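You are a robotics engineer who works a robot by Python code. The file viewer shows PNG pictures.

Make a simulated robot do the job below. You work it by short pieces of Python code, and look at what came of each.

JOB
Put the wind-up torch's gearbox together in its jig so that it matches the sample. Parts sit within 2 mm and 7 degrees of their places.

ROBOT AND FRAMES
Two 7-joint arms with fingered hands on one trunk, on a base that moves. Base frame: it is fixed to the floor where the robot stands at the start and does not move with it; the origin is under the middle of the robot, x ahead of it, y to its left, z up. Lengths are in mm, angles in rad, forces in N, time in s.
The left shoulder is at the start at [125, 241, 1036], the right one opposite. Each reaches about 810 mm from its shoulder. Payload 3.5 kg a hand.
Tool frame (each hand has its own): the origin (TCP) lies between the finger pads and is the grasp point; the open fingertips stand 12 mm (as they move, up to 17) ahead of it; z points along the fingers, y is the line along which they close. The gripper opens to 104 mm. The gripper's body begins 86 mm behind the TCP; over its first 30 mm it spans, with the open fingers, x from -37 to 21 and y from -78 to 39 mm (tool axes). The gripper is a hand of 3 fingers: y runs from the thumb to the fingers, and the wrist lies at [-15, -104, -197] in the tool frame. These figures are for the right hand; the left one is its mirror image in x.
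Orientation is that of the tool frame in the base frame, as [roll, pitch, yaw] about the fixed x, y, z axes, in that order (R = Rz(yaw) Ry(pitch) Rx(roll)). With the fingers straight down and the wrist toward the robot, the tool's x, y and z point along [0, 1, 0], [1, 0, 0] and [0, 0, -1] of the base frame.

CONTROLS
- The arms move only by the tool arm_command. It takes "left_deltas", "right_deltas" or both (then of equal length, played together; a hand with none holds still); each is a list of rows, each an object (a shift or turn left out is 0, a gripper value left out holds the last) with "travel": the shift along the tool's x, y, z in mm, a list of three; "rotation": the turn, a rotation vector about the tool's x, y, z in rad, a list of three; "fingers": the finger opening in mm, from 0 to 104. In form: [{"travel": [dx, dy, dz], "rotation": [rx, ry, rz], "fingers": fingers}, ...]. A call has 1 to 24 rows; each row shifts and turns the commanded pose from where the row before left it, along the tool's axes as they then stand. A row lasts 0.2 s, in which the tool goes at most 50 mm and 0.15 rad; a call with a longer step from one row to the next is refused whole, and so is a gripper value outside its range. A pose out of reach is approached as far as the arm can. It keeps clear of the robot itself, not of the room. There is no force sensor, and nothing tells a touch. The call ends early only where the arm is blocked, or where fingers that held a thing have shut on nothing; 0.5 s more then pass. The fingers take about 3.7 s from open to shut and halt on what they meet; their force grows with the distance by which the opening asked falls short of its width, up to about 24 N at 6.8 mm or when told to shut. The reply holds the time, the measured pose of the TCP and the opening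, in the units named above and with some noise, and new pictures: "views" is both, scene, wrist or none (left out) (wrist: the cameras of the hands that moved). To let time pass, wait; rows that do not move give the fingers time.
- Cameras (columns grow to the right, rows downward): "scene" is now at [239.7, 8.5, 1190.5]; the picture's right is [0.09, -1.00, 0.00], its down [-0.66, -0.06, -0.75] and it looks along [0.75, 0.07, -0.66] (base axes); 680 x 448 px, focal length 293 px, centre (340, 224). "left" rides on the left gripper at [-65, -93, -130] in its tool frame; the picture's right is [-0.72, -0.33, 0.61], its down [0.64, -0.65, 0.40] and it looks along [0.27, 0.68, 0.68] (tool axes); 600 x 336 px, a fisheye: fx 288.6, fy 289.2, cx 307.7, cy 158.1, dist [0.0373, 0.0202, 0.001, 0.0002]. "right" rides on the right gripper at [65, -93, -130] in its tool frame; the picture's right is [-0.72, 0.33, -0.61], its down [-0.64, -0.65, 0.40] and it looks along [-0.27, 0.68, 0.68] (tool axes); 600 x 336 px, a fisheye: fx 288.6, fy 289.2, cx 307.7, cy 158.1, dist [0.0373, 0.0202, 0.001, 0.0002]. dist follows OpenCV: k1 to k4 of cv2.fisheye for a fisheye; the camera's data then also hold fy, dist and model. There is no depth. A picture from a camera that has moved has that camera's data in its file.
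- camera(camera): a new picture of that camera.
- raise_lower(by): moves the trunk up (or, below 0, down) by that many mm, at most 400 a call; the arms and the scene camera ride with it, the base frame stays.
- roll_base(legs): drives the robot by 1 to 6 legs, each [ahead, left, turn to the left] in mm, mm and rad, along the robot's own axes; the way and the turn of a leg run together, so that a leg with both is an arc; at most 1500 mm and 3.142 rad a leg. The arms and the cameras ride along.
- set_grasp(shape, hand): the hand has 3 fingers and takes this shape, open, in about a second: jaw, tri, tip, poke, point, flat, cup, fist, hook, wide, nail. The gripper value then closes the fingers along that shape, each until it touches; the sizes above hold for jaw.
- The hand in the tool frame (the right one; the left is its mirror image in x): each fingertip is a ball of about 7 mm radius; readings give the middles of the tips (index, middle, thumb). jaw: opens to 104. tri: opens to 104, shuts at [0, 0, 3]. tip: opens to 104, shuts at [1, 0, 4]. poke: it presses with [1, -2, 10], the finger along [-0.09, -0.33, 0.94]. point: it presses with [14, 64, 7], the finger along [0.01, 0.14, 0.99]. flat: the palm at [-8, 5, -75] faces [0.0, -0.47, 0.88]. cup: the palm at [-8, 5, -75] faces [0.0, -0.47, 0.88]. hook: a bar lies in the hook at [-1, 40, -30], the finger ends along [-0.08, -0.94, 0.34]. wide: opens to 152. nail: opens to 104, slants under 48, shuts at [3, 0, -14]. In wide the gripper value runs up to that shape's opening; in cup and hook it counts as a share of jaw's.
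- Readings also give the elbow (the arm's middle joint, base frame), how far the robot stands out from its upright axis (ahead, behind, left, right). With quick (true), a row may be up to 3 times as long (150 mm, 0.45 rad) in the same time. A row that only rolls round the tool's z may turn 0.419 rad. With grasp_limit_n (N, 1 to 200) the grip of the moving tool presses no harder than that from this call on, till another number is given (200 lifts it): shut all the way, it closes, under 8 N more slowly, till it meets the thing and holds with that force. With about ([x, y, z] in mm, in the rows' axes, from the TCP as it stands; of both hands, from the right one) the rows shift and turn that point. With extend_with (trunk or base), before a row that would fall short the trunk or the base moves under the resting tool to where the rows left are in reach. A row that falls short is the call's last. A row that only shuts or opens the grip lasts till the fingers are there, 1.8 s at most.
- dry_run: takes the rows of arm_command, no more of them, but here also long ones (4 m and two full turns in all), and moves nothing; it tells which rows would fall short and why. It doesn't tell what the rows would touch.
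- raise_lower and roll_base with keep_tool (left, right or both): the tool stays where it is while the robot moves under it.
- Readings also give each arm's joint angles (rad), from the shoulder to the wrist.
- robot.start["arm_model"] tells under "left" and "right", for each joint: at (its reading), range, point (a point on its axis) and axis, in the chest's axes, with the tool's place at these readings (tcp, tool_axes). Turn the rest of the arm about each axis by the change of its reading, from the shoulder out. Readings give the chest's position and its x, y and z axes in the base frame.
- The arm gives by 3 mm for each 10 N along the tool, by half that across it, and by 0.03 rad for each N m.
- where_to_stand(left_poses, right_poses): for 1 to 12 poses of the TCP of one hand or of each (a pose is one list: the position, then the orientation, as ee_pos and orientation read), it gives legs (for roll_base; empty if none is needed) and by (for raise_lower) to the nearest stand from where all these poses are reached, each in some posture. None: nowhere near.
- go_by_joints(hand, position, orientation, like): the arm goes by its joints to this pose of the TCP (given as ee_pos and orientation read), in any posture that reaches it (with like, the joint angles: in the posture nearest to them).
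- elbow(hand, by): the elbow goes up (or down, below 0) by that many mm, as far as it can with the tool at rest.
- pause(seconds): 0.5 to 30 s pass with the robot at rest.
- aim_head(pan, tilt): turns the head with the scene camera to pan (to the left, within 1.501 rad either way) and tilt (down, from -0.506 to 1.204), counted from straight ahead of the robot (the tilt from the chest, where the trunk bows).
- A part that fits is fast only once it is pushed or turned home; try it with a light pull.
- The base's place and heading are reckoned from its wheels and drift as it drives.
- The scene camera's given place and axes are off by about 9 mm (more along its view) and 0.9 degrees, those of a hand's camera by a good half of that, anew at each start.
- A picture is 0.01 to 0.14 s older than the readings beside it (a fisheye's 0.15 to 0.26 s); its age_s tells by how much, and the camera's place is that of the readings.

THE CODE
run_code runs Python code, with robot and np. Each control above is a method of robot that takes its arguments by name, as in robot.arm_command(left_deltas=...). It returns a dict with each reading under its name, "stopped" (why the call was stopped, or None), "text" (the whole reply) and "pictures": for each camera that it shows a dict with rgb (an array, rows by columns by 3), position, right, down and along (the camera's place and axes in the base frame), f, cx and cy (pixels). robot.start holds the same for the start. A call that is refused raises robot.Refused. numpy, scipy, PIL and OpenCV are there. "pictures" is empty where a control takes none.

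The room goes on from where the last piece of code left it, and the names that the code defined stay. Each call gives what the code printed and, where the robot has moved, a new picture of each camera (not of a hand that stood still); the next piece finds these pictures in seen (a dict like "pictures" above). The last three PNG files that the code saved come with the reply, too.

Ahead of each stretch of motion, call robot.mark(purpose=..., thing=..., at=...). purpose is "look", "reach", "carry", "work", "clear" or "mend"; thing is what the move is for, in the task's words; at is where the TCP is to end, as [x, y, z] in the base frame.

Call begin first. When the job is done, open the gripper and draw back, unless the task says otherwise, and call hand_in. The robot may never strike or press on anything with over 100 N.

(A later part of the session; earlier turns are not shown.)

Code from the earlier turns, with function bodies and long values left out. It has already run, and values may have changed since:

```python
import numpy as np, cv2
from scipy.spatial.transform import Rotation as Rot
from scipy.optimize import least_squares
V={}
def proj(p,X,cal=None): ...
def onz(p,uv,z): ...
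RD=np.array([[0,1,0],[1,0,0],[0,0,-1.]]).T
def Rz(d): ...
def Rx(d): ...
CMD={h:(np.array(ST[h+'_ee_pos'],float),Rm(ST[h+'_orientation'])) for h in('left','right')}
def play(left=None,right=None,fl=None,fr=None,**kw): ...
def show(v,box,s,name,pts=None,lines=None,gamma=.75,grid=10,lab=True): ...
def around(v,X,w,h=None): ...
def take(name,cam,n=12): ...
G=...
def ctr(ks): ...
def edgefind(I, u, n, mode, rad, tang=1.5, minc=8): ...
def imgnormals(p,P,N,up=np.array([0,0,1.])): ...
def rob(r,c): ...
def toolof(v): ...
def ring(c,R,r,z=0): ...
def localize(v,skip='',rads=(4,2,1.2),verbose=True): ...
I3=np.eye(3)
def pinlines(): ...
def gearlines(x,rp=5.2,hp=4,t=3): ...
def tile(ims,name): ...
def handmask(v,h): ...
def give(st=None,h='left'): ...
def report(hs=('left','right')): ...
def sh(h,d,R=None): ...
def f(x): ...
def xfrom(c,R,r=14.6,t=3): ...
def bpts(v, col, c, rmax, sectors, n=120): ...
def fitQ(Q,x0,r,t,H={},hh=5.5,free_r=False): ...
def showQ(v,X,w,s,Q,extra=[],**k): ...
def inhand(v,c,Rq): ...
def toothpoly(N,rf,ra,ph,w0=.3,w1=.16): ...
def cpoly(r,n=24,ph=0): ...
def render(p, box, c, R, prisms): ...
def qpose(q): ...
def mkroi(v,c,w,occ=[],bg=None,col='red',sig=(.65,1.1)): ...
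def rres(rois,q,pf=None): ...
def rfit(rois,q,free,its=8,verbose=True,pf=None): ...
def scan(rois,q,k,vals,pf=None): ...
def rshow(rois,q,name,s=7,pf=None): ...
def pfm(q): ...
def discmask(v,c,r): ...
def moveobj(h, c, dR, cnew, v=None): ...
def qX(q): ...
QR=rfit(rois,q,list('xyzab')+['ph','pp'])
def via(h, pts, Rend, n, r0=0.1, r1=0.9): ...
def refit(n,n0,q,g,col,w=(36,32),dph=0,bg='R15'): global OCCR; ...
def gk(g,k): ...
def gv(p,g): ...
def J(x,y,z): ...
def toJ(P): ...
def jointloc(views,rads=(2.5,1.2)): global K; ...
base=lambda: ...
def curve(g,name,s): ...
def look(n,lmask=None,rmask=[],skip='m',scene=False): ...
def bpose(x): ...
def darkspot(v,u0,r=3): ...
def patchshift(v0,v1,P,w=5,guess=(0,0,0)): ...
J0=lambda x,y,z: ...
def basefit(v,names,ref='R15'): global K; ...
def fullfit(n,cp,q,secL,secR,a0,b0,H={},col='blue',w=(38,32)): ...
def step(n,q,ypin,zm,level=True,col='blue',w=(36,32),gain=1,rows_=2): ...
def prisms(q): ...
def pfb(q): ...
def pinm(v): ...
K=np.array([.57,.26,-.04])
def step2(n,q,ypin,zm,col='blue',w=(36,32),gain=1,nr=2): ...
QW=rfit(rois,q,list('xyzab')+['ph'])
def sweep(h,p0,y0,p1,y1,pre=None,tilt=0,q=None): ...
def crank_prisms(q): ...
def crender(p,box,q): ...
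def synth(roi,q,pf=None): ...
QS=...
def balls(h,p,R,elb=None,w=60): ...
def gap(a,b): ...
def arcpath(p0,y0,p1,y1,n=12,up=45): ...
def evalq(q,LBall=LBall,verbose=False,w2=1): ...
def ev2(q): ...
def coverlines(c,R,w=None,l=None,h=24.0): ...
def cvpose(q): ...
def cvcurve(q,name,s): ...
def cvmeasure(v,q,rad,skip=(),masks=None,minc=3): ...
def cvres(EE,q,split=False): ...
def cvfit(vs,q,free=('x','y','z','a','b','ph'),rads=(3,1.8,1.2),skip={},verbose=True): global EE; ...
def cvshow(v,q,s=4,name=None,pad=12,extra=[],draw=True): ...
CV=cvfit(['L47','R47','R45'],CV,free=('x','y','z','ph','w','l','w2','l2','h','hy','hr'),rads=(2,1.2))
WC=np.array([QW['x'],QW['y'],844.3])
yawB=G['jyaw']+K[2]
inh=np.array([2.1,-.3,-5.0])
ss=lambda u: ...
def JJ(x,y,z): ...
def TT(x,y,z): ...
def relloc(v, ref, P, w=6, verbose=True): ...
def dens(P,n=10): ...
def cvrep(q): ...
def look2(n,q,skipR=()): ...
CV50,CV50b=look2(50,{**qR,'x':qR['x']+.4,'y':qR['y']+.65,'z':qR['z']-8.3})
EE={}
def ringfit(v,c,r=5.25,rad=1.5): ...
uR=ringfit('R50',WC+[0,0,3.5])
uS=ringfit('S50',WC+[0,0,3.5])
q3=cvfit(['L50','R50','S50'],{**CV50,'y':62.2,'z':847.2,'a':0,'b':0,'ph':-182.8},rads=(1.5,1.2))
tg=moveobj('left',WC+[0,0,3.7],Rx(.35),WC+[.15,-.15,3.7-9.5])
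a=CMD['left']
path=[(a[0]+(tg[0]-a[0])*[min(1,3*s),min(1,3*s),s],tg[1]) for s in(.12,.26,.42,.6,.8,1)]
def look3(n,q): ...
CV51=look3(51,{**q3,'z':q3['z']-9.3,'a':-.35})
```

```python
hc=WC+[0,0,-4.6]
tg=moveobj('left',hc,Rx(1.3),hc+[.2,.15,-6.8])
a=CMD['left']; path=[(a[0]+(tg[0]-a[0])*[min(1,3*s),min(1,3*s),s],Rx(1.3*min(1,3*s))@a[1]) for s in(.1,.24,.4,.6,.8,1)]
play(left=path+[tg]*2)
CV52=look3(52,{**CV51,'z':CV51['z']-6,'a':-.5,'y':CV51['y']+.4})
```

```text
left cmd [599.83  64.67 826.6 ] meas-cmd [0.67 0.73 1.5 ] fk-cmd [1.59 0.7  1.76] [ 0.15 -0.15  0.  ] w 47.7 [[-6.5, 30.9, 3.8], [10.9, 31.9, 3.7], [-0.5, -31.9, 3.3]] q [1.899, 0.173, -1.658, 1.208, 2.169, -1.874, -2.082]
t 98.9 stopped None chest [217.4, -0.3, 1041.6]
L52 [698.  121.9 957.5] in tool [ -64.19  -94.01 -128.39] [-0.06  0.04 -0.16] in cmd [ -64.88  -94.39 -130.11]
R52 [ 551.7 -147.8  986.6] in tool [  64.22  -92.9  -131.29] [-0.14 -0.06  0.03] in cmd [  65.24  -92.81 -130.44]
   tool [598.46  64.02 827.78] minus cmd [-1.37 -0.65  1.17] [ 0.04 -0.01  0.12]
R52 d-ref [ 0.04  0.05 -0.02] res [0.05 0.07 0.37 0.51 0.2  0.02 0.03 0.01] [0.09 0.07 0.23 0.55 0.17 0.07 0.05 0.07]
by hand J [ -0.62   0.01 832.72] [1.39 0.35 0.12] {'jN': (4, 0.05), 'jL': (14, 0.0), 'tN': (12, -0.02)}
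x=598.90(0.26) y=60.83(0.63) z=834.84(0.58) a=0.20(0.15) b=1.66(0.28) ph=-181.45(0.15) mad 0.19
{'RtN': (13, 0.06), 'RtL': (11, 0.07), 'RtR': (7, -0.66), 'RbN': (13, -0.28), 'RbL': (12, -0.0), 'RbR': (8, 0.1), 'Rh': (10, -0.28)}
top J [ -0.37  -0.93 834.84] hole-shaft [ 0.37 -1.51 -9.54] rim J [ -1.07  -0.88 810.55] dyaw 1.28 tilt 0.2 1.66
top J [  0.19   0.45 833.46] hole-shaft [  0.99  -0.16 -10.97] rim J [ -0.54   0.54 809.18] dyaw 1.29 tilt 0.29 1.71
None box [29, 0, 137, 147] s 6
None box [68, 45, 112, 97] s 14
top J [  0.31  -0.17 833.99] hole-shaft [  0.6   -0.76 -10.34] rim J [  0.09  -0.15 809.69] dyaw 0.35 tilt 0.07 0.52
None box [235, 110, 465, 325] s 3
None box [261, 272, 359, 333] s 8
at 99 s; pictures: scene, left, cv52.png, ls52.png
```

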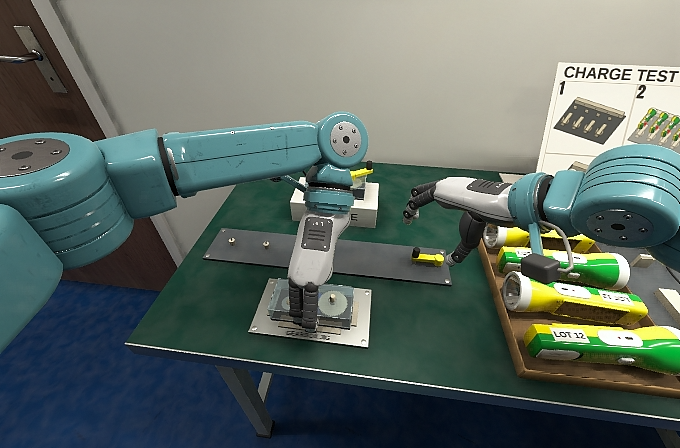

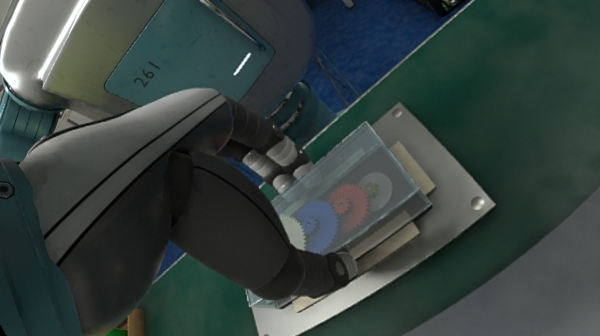

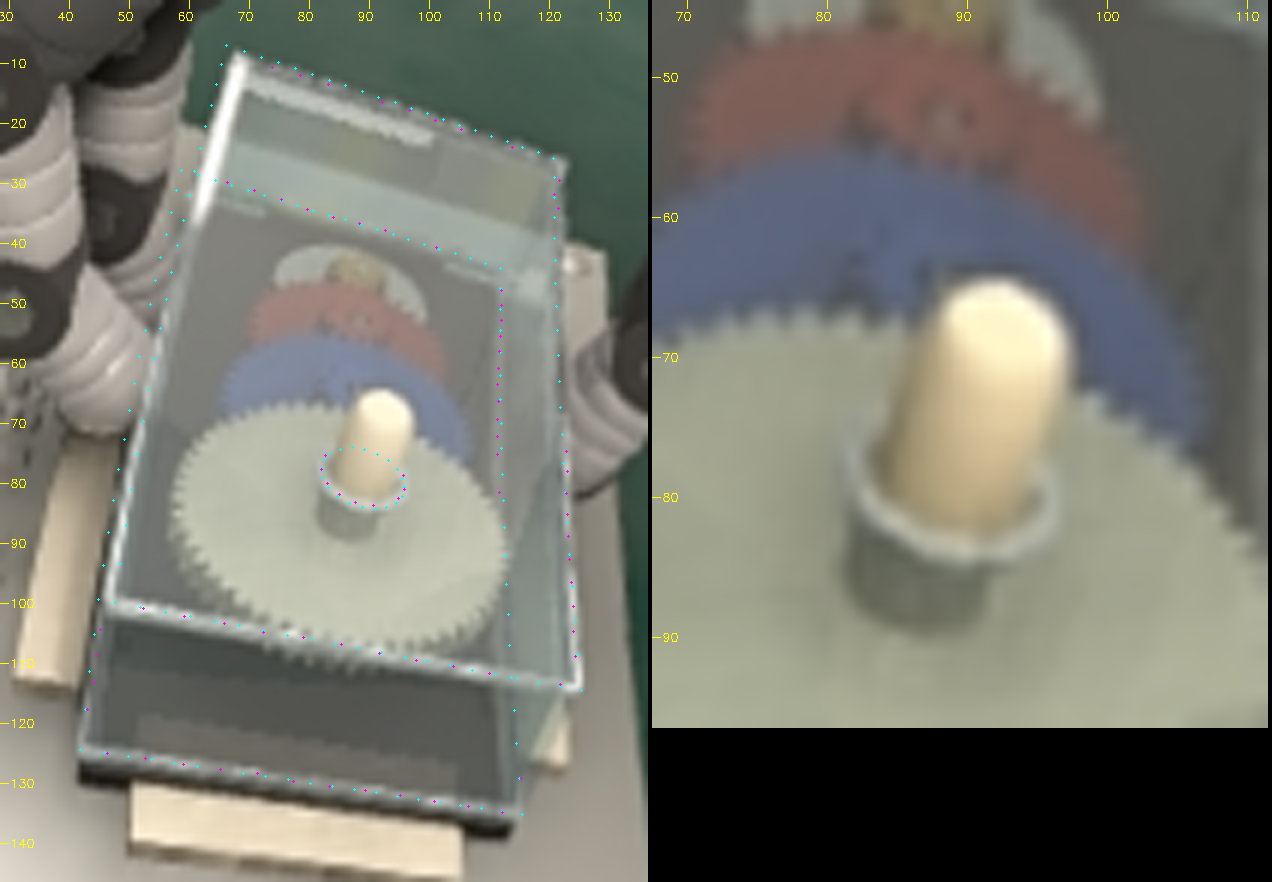

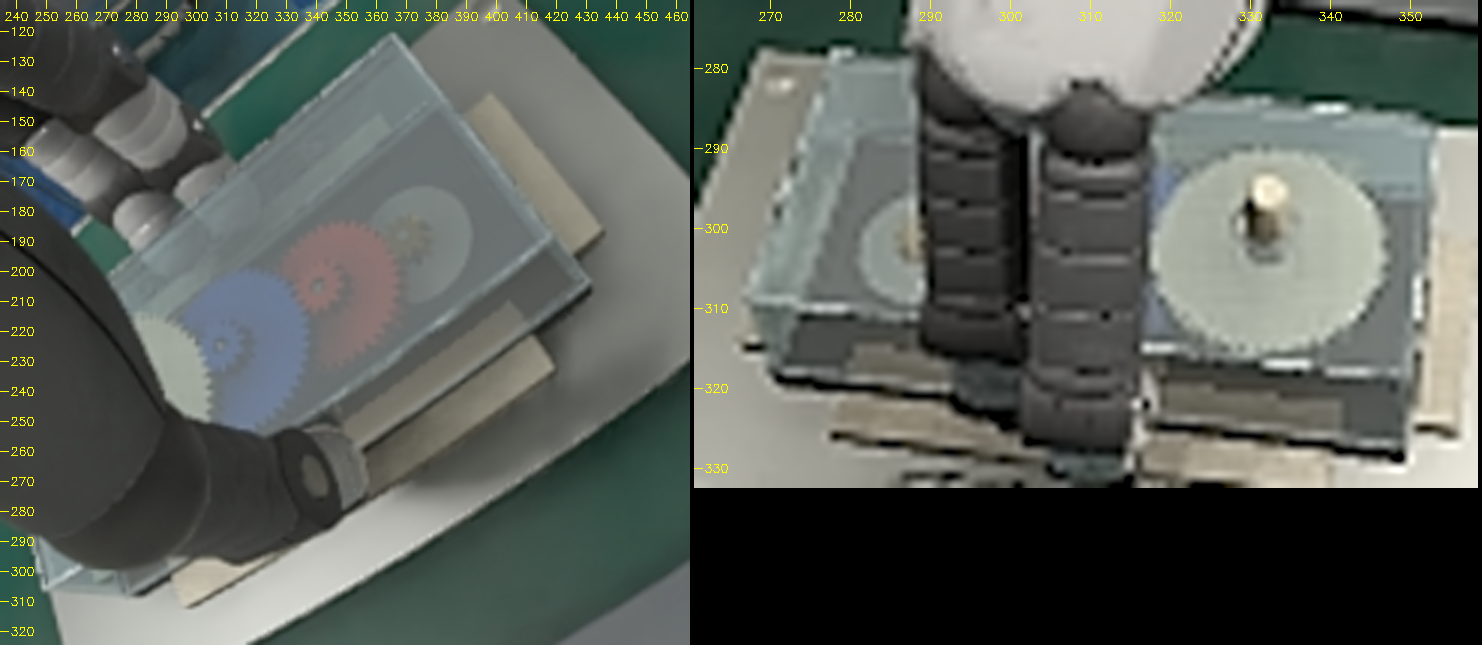

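```python
sc=np.array([QS['x'],QS['y'],0])+Rz(-2.55)@[0,29.5,0]
for z in (874,875,876):
    qs={**CV,'x':sc[0],'y':sc[1],'z':z,'ph':-182.55}
    qs=cvfit(['R1','S1','L3','L9','L1','S50'],qs,free=('x','y','z'),rads=(1.5,1.2,1.0),verbose=False); print(qs['x'],qs['y'],qs['z'],qs['z']-G['sz'],QS['z']-qs['z'],len(cvres(EE,qs)),np.median(np.abs(cvres(EE,qs))))
tile([cvshow('L3',qs,6,pad=14),cvshow('R1',qs,8,pad=8)],'scv.png')
tile([show('L47',[215,5,315,115],7,None,gamma=.8),cvshow('L47',qs,5,pad=8)],'scv2.png')
```

```text
854.9307471041091 50.221158856675984 872.6983457979098 25.538740293183878 18.04499566721961 413 0.2954530423665813
850.0724988200083 50.96184622856662 875.9410760169119 28.781470512185933 14.802265448217554 413 0.2749037559425432
850.021965737751 50.96975072927958 876.0014827479902 28.841877243264207 14.74185871713928 431 0.2885470084977684
None box [226, 20, 381, 137] s 6
None box [158, 0, 245, 79] s 8
None box [215, 5, 315, 115] s 7
None box [181, 27, 307, 171] s 5
at 99 s; pictures: scv.png, scv2.png
```

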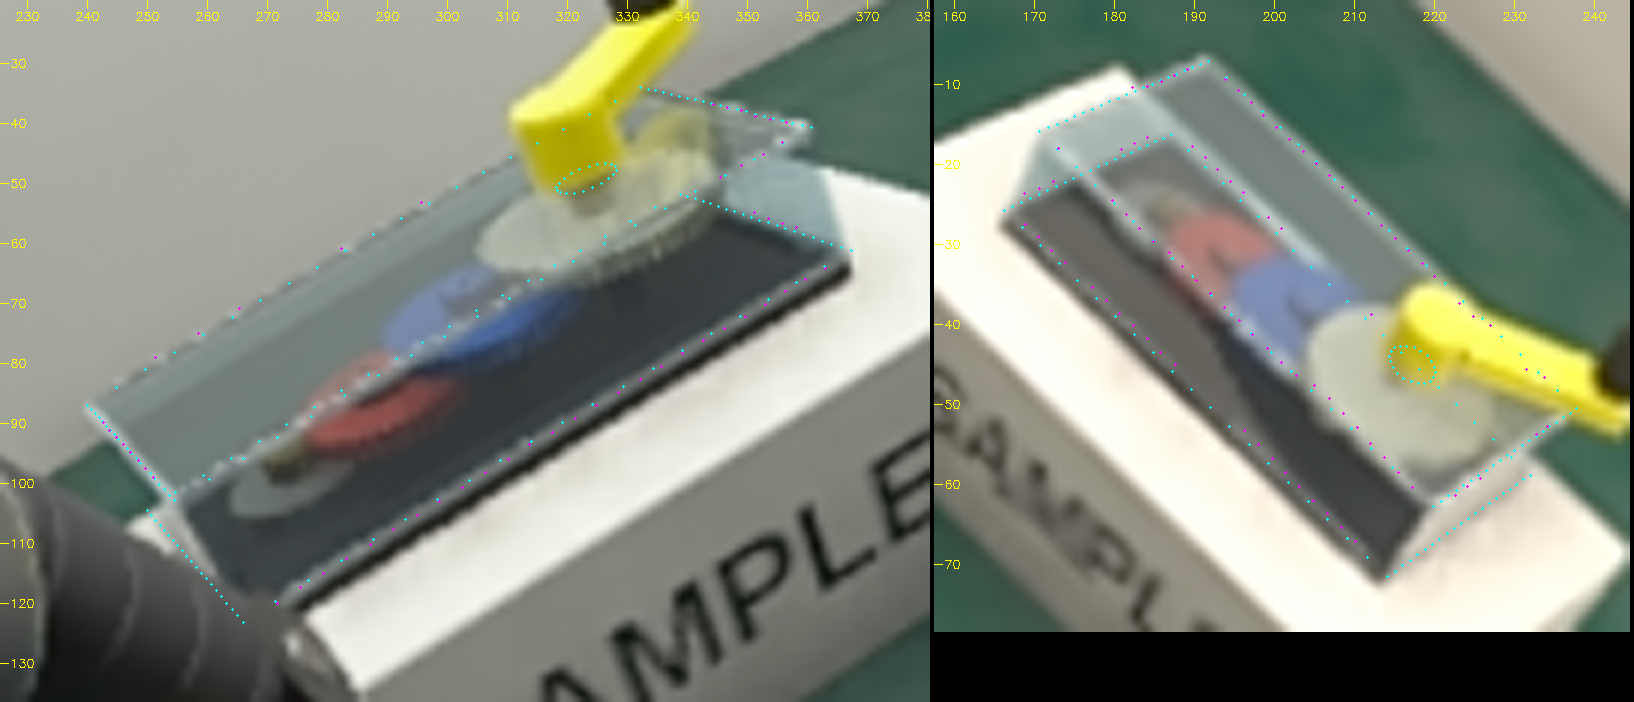

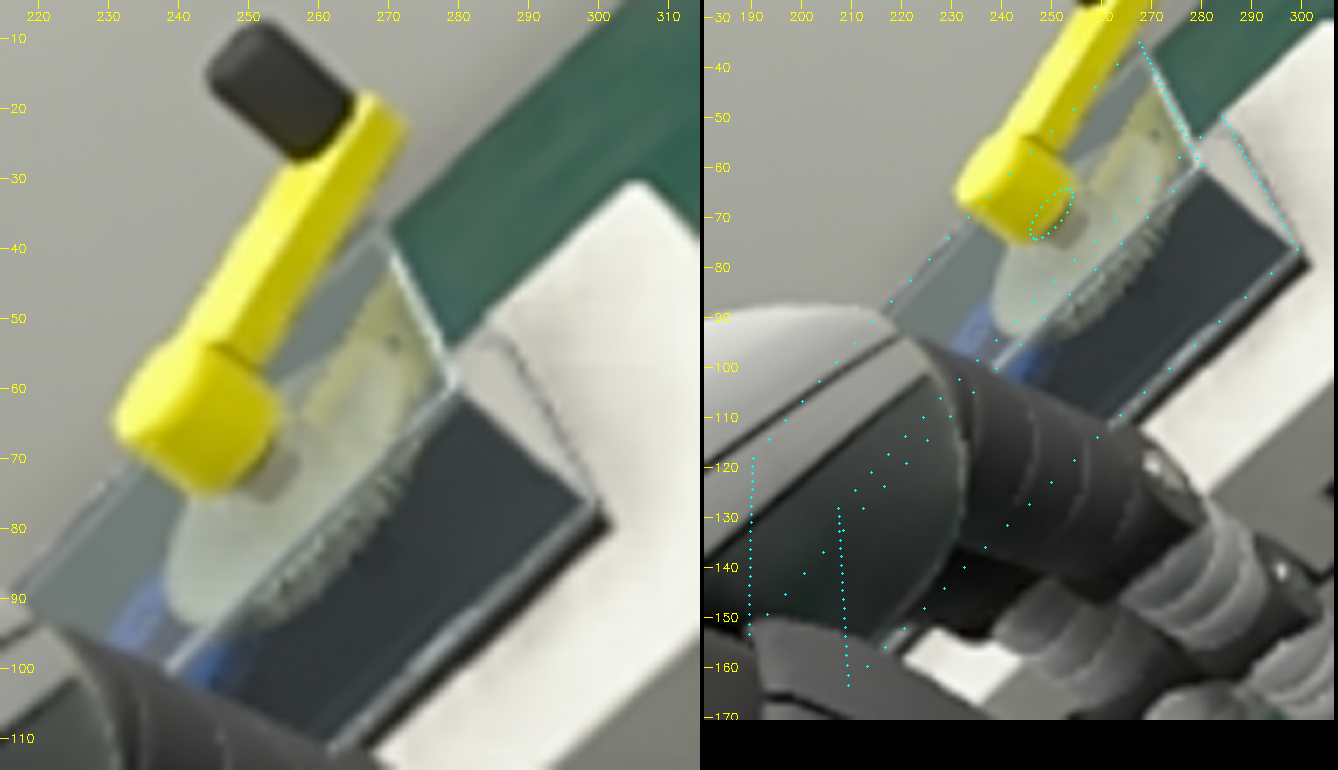

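```python
robot.mark(purpose='work',thing='cover',at=[float(x) for x in CMD['left'][0]-[0,0,4.5]])
a=CMD['left']; play(left=[sh('left',[-.3,0,-z]) for z in(.8,2,3.3,4.5,4.5,4.5)],fl=40,grasp_limit_n=24)
CV52={**CV,'x':J(0,0,0)[0]+.2,'y':J(0,0,0)[1],'z':833.6,'a':0,'b':0,'ph':yawB-180}
CV53=look3(53,{**CV52,'z':833.2})
def edgez(v,q):
    E=cvmeasure(v,q,2.2); r0=cvres({v:E},q,True); r1=cvres({v:E},{**q,'z':q['z']+1},True)
    return {k[1]:(len(r0[k]),round(float(q['z']+np.median(r0[k]/(r0[k]-r1[k]))),2)) for k in r0 if np.abs(r0[k]-r1[k]).mean()>.3}
for v in('R52','R53','L52','L53'): print(v,edgez(v,{**CV52,'z':833.2}))
```

```text
left cmd [599.53  64.67 822.1 ] meas-cmd [ 0.27 -1.07  4.5 ] fk-cmd [1.35 0.46 4.46] [-0.08 -0.26 -0.08] w 45.7 [[-5.2, 31.3, 4.3], [11.1, 31.1, 3.9], [-0.5, -31.9, 3.3]] q [1.894, 0.176, -1.656, 1.213, 2.164, -1.869, -2.084]
t 100.3 stopped None chest [217.0, -0.4, 1041.7]
L53 [696.7 122.1 956.3] in tool [ -65.78  -93.44 -128.75] [-0.14 -0.02 -0.11] in cmd [ -65.11  -93.36 -133.4 ]
R53 [ 551.4 -147.9  986.6] in tool [  64.44  -92.99 -131.12] [-0.14  0.06  0.02] in cmd [  65.38  -93.08 -130.52]
   tool [598.03  63.95 825.79] minus cmd [-1.5  -0.71  3.69] [-0.18 -0.15  0.12]
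R53 d-ref [ 0.02 -0.   -0.11] res [0.06 0.08 0.53 0.53 0.1  0.13 0.1  0.1 ] [0.15 0.08 0.24 0.62 0.17 0.11 0.19 0.07]
by hand J [ -1.06  -0.06 830.75] [1.17 0.2  0.13] {'jN': (4, -0.07), 'jL': (14, 0.0), 'bN': (6, 0.55), 'tN': (11, -0.03)}
x=599.80(0.15) y=61.48(0.41) z=832.83(0.37) a=0.35(0.12) b=-0.45(0.34) ph=-183.13(0.14) mad 0.14
{'RtN': (21, -0.06), 'RtF': (6, -0.09), 'RtL': (11, 0.1), 'RbN': (4, 0.02), 'RbF': (4, 0.06), 'RbL': (12, 0.02), 'RbR': (10, -0.05), 'Rh': (7, -0.35)}
top J [  0.5   -0.24 832.83] hole-shaft [  0.41  -0.83 -11.67] rim J [  0.69  -0.08 808.53] dyaw -0.39 tilt 0.35 -0.45
top J [  0.34  -0.24 832.85] hole-shaft [  0.36  -0.82 -11.65] rim J [  0.5   -0.08 808.55] dyaw -0.17 tilt 0.36 -0.39
None box [30, 0, 136, 148] s 6
None box [69, 45, 113, 97] s 14
top J [  0.36  -0.26 832.86] hole-shaft [  0.46  -0.85 -11.6 ] rim J [  0.38  -0.13 808.56] dyaw -0.01 tilt 0.31 -0.07
None box [235, 110, 465, 325] s 3
None box [261, 272, 359, 333] s 8
R52 {'tN': (26, 834.43), 'tL': (11, 833.71), 'tR': (4, 833.54), 'bN': (15, 827.8), 'bL': (12, 833.66), 'bR': (10, 834.29), 'h': (11, 834.53)}
R53 {'tN': (23, 833.03), 'tL': (11, 832.11), 'tR': (4, 831.91), 'bL': (12, 832.31), 'bR': (10, 833.07), 'h': (10, 832.9)}
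L52 {'tN': (11, 833.81), 'tF': (7, 833.77), 'bN': (10, 834.84), 'bF': (13, 834.47)}
L53 {'tN': (11, 832.75), 'tF': (6, 832.7), 'bN': (10, 833.94), 'bF': (12, 833.64)}
at 100 s; pictures: scene, cv53.png, ls53.png
```

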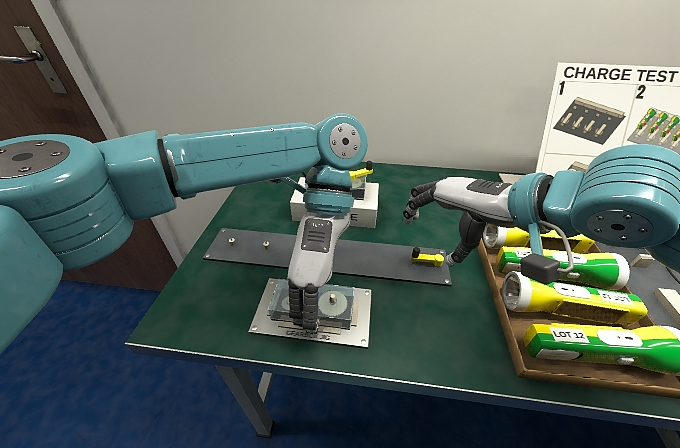

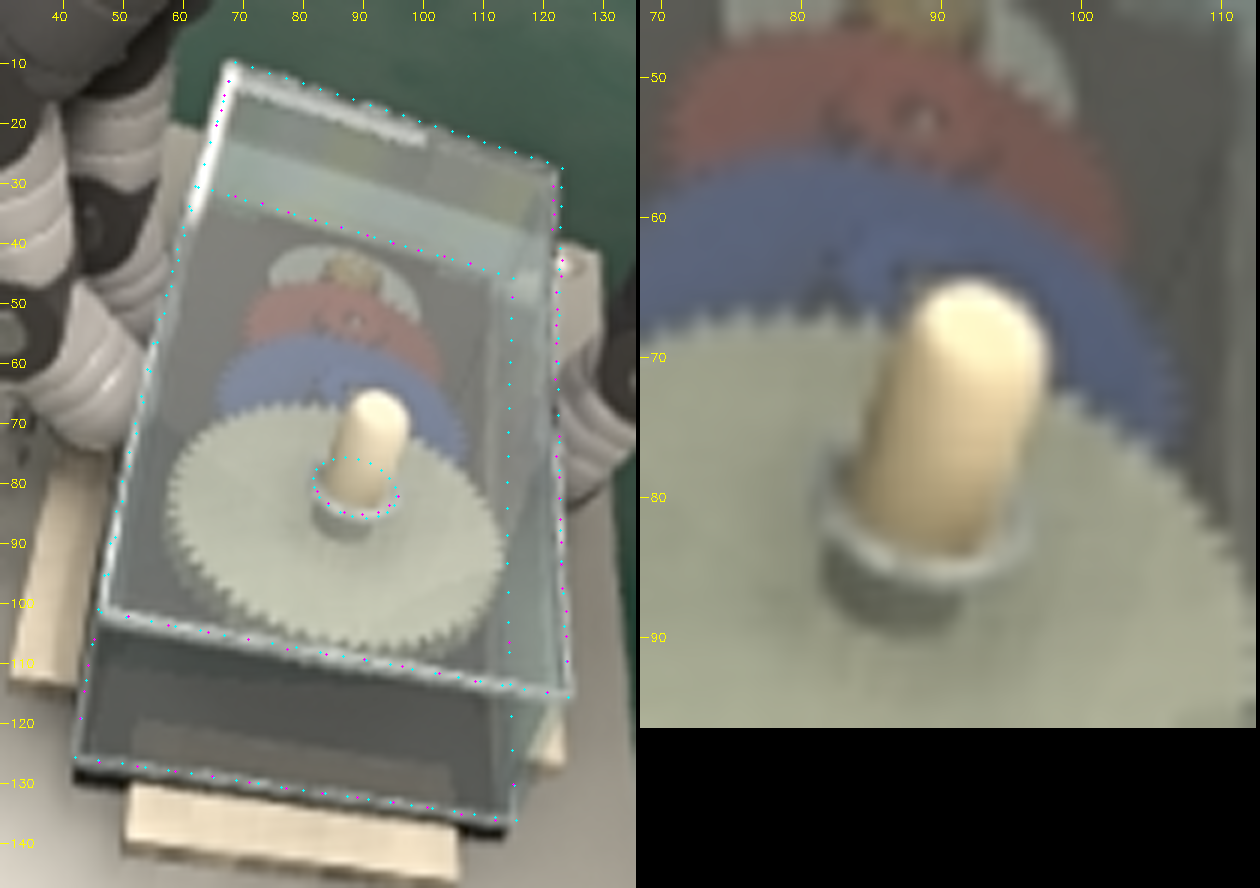

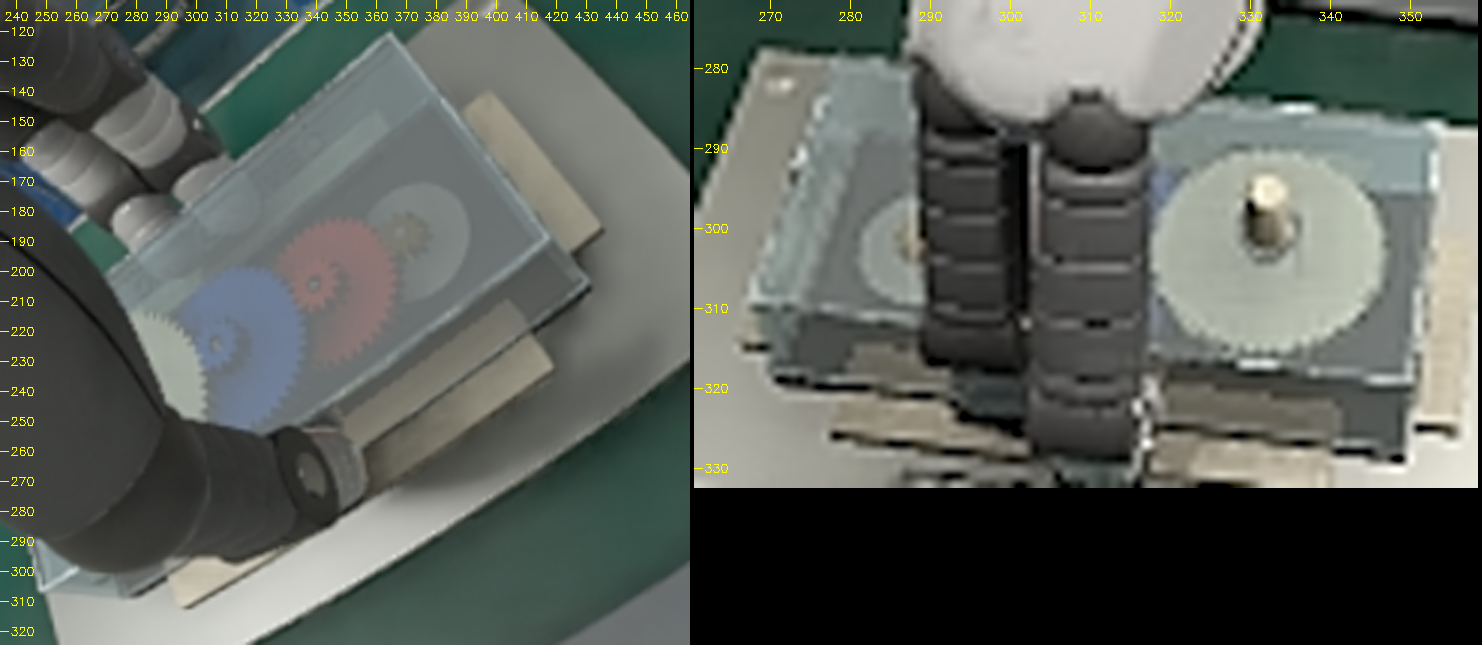

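```python
robot.mark(purpose='work',thing='cover',at=[float(x) for x in CMD['left'][0]+[0,0,6.4]])
play(left=[sh('left',[.3,0,z]) for z in(2.5,4.8,6.4,6.4,6.4)])
CV54=look3(54,{**CV53,'z':834.3})
for v in('R53','R54','L53','L54'): print(v,edgez(v,{**CV53,'z':833.5}))
for nm,P in(('tip',WC),('gearN',WC+[-21,0,-19]),('red',np.array([QR['x'],QR['y'],821])),('bR',J(0,-58,805)),('cov',J(27,-58,833))):
    u,e=patchshift('R53','R54',P,4,(0,0,1)); d=proj(V['R54'],P+[0,0,1])[0]-proj(V['R54'],P)[0]; du=u-proj(V['R54'],P)[0]; print(nm,du,round(du@d/(d@d),2),round(e,2))
tile([show(v,[30,55,135,150],7,None,gamma=.7) for v in('R53','R54')],'pull54.png')
```

```text
left cmd [599.83  64.67 828.5 ] meas-cmd [ 0.37  1.53 -0.7 ] fk-cmd [ 0.62  0.35 -0.88] [ 0.03 -0.11 -0.08] w 45.6 [[-5.2, 31.3, 4.3], [11.1, 31.1, 3.9], [-0.5, -31.9, 3.3]] q [1.895, 0.176, -1.653, 1.215, 2.166, -1.873, -2.079]
t 101.4 stopped None chest [217.6, -0.5, 1041.5]
L54 [698.1 122.6 957.1] in tool [ -63.98  -94.55 -128.26] [-0.09 -0.01 -0.12] in cmd [ -65.53  -94.47 -127.79]
R54 [ 551.8 -148.   986.8] in tool [  64.51  -93.06 -131.14] [-0.13  0.06  0.02] in cmd [  65.03  -92.81 -130.65]
   tool [598.03  64.25 827.03] minus cmd [-1.8  -0.42 -1.47] [-0.06 -0.03  0.13]
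R54 d-ref [ 0.05  0.05 -0.15] res [0.04 0.03 0.44 0.51 0.14 0.07 0.08 0.07] [0.07 0.06 0.32 0.52 0.13 0.18 0.1  0.09]
by hand J [ -1.07   0.23 831.98] [1.29 0.32 0.14] {'jN': (4, -0.07), 'jL': (14, -0.01), 'bN': (5, 0.7), 'bL': (3, 0.06), 'tN': (11, -0.05)}
x=599.47(0.15) y=60.82(0.42) z=833.98(0.38) a=-0.21(0.12) b=-0.96(0.28) ph=-183.58(0.14) mad 0.16
{'RtN': (20, -0.09), 'RtF': (7, -0.05), 'RtL': (11, -0.03), 'RtR': (6, -0.61), 'RbN': (9, 0.04), 'RbF': (3, 0.05), 'RbL': (12, 0.06), 'RbR': (10, 0.07), 'Rh': (9, -0.29)}
top J [  0.2   -0.92 833.98] hole-shaft [ -0.17  -1.47 -10.24] rim J [  0.61  -0.99 809.68] dyaw -0.84 tilt -0.21 -0.96
top J [  0.26  -0.87 833.94] hole-shaft [ -0.03  -1.43 -10.3 ] rim J [  0.48  -0.92 809.64] dyaw -0.69 tilt -0.14 -0.53
None box [28, 0, 135, 147] s 6
None box [68, 45, 112, 97] s 14
top J [  0.29  -0.9  833.97] hole-shaft [  0.07  -1.47 -10.25] rim J [  0.45  -0.97 809.67] dyaw -0.57 tilt -0.17 -0.38
None box [235, 110, 465, 325] s 3
None box [261, 271, 360, 333] s 8
R53 {'tN': (24, 832.76), 'tL': (11, 832.71), 'tR': (5, 831.61), 'bN': (3, 833.53), 'bL': (12, 832.8), 'bR': (10, 832.83), 'h': (11, 833.42)}
R54 {'tN': (20, 832.95), 'tL': (11, 833.78), 'tR': (11, 832.28), 'bN': (11, 834.2), 'bL': (12, 833.42), 'bR': (10, 833.01), 'h': (10, 833.9)}
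L53 {'tN': (11, 832.93), 'tF': (6, 832.62), 'bN': (10, 834.18), 'bF': (12, 833.78)}
L54 {'tN': (11, 833.43), 'tF': (6, 833.0), 'bN': (10, 834.47), 'bF': (11, 834.37)}
tip [-0.   -0.97] 0.78 0.07
gearN [-0.31 -1.02] 0.84 0.13
red [-0.35 -0.55] 0.41 0.54
bR [-2.29 -0.57] -0.09 0.19
cov [-0.12 -0.83] 0.66 0.38
None box [30, 55, 135, 150] s 7
None box [30, 55, 135, 150] s 7
at 101 s; pictures: scene, cv54.png, ls54.png, pull54.png
```

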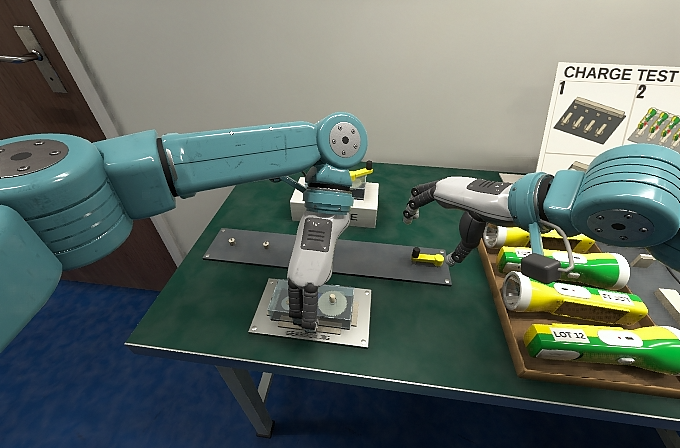

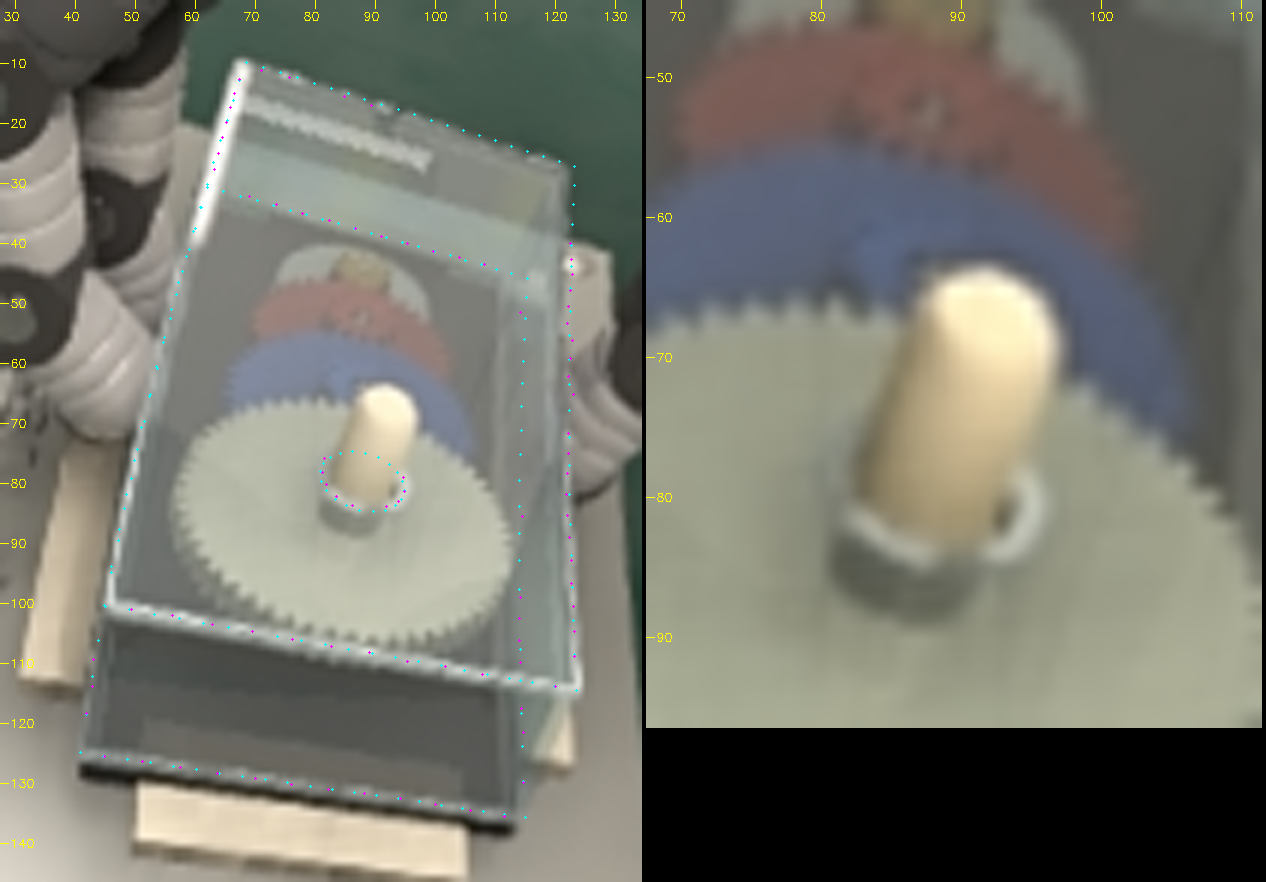

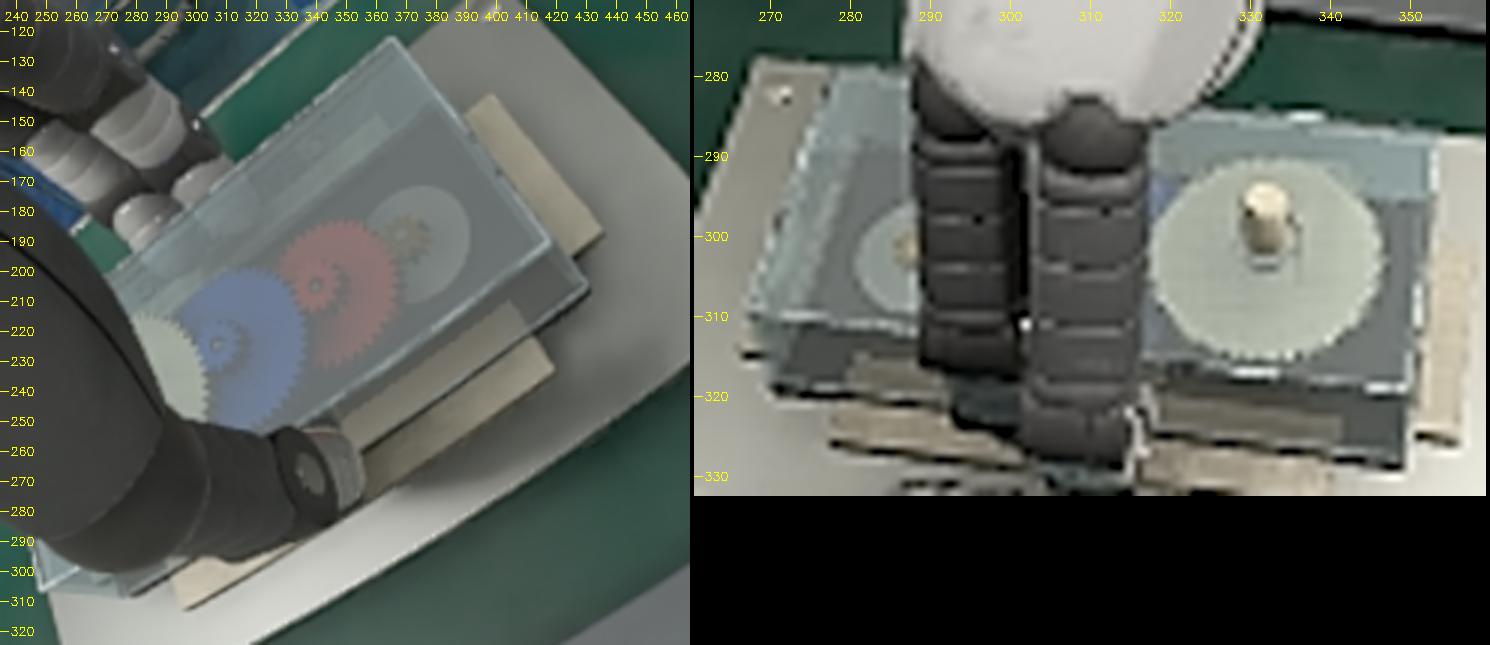

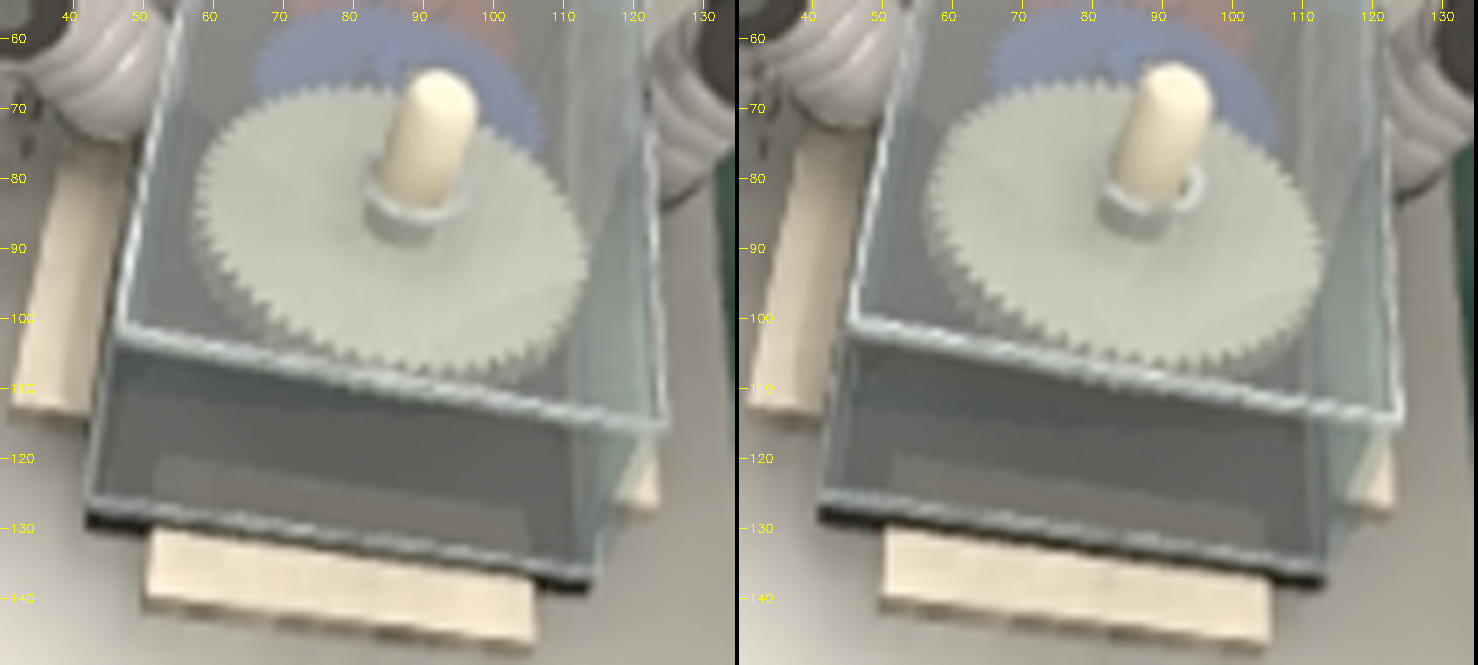

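```python
play(left=[sh('left',[.1,0,z]) for z in(1.5,1.5,1.5,1.5)])
CV55=look3(55,{**CV53,'z':835})
for v in('R55','L55'): print(v,edgez(v,{**CV53,'z':835}))
for nm,P in(('tip',WC),('gearN',WC+[-21,0,-19]),('bR',J(-27,-58,805)),('cov',J(27,-58,833)),('cov',J(-27,-58,833))):
    u,e=patchshift('R53','R55',P,4,(0,0,2)); d=proj(V['R55'],P+[0,0,1])[0]-proj(V['R55'],P)[0]; du=u-proj(V['R55'],P)[0]; print(nm,du,round(du@d/(d@d),2),round(e,2))
tile([show(v,[30,55,135,150],7,None,gamma=.7) for v in('R53','R55')],'pull55.png')
```

```text
left cmd [599.93  64.67 830.  ] meas-cmd [ 0.37  0.63 -1.1 ] fk-cmd [ 0.6   0.73 -0.34] [-0.06 -0.08 -0.01] w 45.6 [[-5.2, 31.3, 4.3], [11.1, 31.1, 3.9], [-0.5, -31.9, 3.3]] q [1.897, 0.178, -1.649, 1.216, 2.168, -1.876, -2.077]
t 102.3 stopped None chest [217.6, -0.4, 1041.5]
L55 [697.4 122.3 959.1] in tool [ -64.81  -93.33 -129.3 ] [-0.24 -0.04  0.03] in cmd [ -65.2   -93.69 -128.3 ]
R55 [ 551.8 -148.   986.6] in tool [  64.63  -92.9  -131.22] [-0.24  0.03 -0.1 ] in cmd [  65.03  -92.87 -130.46]
   tool [597.91  64.73 828.98] minus cmd [-2.02  0.07 -1.03] [-0.1  -0.04  0.12]
R55 d-ref [ 0.09  0.02 -0.03] res [0.03 0.05 0.68 0.57 0.22 0.21 0.04 0.07] [0.09 0.08 0.42 0.51 0.17 0.29 0.09 0.08]
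by hand J [ -1.2    0.71 833.93] [1.25 0.31 0.13] {'jN': (4, 0.06), 'jL': (14, -0.04), 'tN': (12, -0.02)}
x=599.30(0.14) y=61.37(0.37) z=835.55(0.32) a=-2.22(0.14) b=-0.41(0.28) ph=-183.41(0.14) mad 0.14
{'RtN': (20, -0.07), 'RtF': (7, -0.0), 'RtL': (11, -0.05), 'RtR': (10, -0.09), 'RbN': (7, 0.14), 'RbF': (5, 0.01), 'RbL': (12, 0.02), 'RbR': (4, 0.9)}
top J [  0.01  -0.37 835.55] hole-shaft [-0.25 -0.91 -7.61] rim J [  0.23  -1.31 811.27] dyaw -0.68 tilt -2.22 -0.41
top J [ -0.14  -0.91 835.92] hole-shaft [-0.19 -1.45 -7.14] rim J [ -0.28  -1.93 811.64] dyaw -0.24 tilt -2.37 0.45
None box [29, 0, 137, 144] s 6
None box [68, 45, 112, 97] s 14
top J [ -0.15  -0.49 835.68] hole-shaft [-0.11 -1.03 -7.49] rim J [ -0.37  -1.41 811.4 ] dyaw -0.11 tilt -2.15 0.63
None box [235, 110, 465, 325] s 3
None box [261, 272, 360, 332] s 8
R55 {'tN': (24, 834.77), 'tR': (6, 833.02), 'bN': (10, 835.91), 'bL': (12, 836.91), 'bR': (9, 833.82)}
L55 {'tN': (11, 834.82), 'tF': (6, 833.99), 'bN': (10, 835.75), 'bF': (9, 835.59)}
tip [-2.61  1.05] -1.62 0.29
gearN [ 0.4  -2.57] 2.37 0.19
bR [5.28 0.68] 0.13 0.19
cov [ 1.13 -2.03] 2.18 0.84
cov [ 4.36 -1.59] 2.06 0.49
None box [30, 55, 135, 150] s 7
None box [30, 55, 135, 150] s 7
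at 102 s; pictures: scene, cv55.png, ls55.png, pull55.png
```

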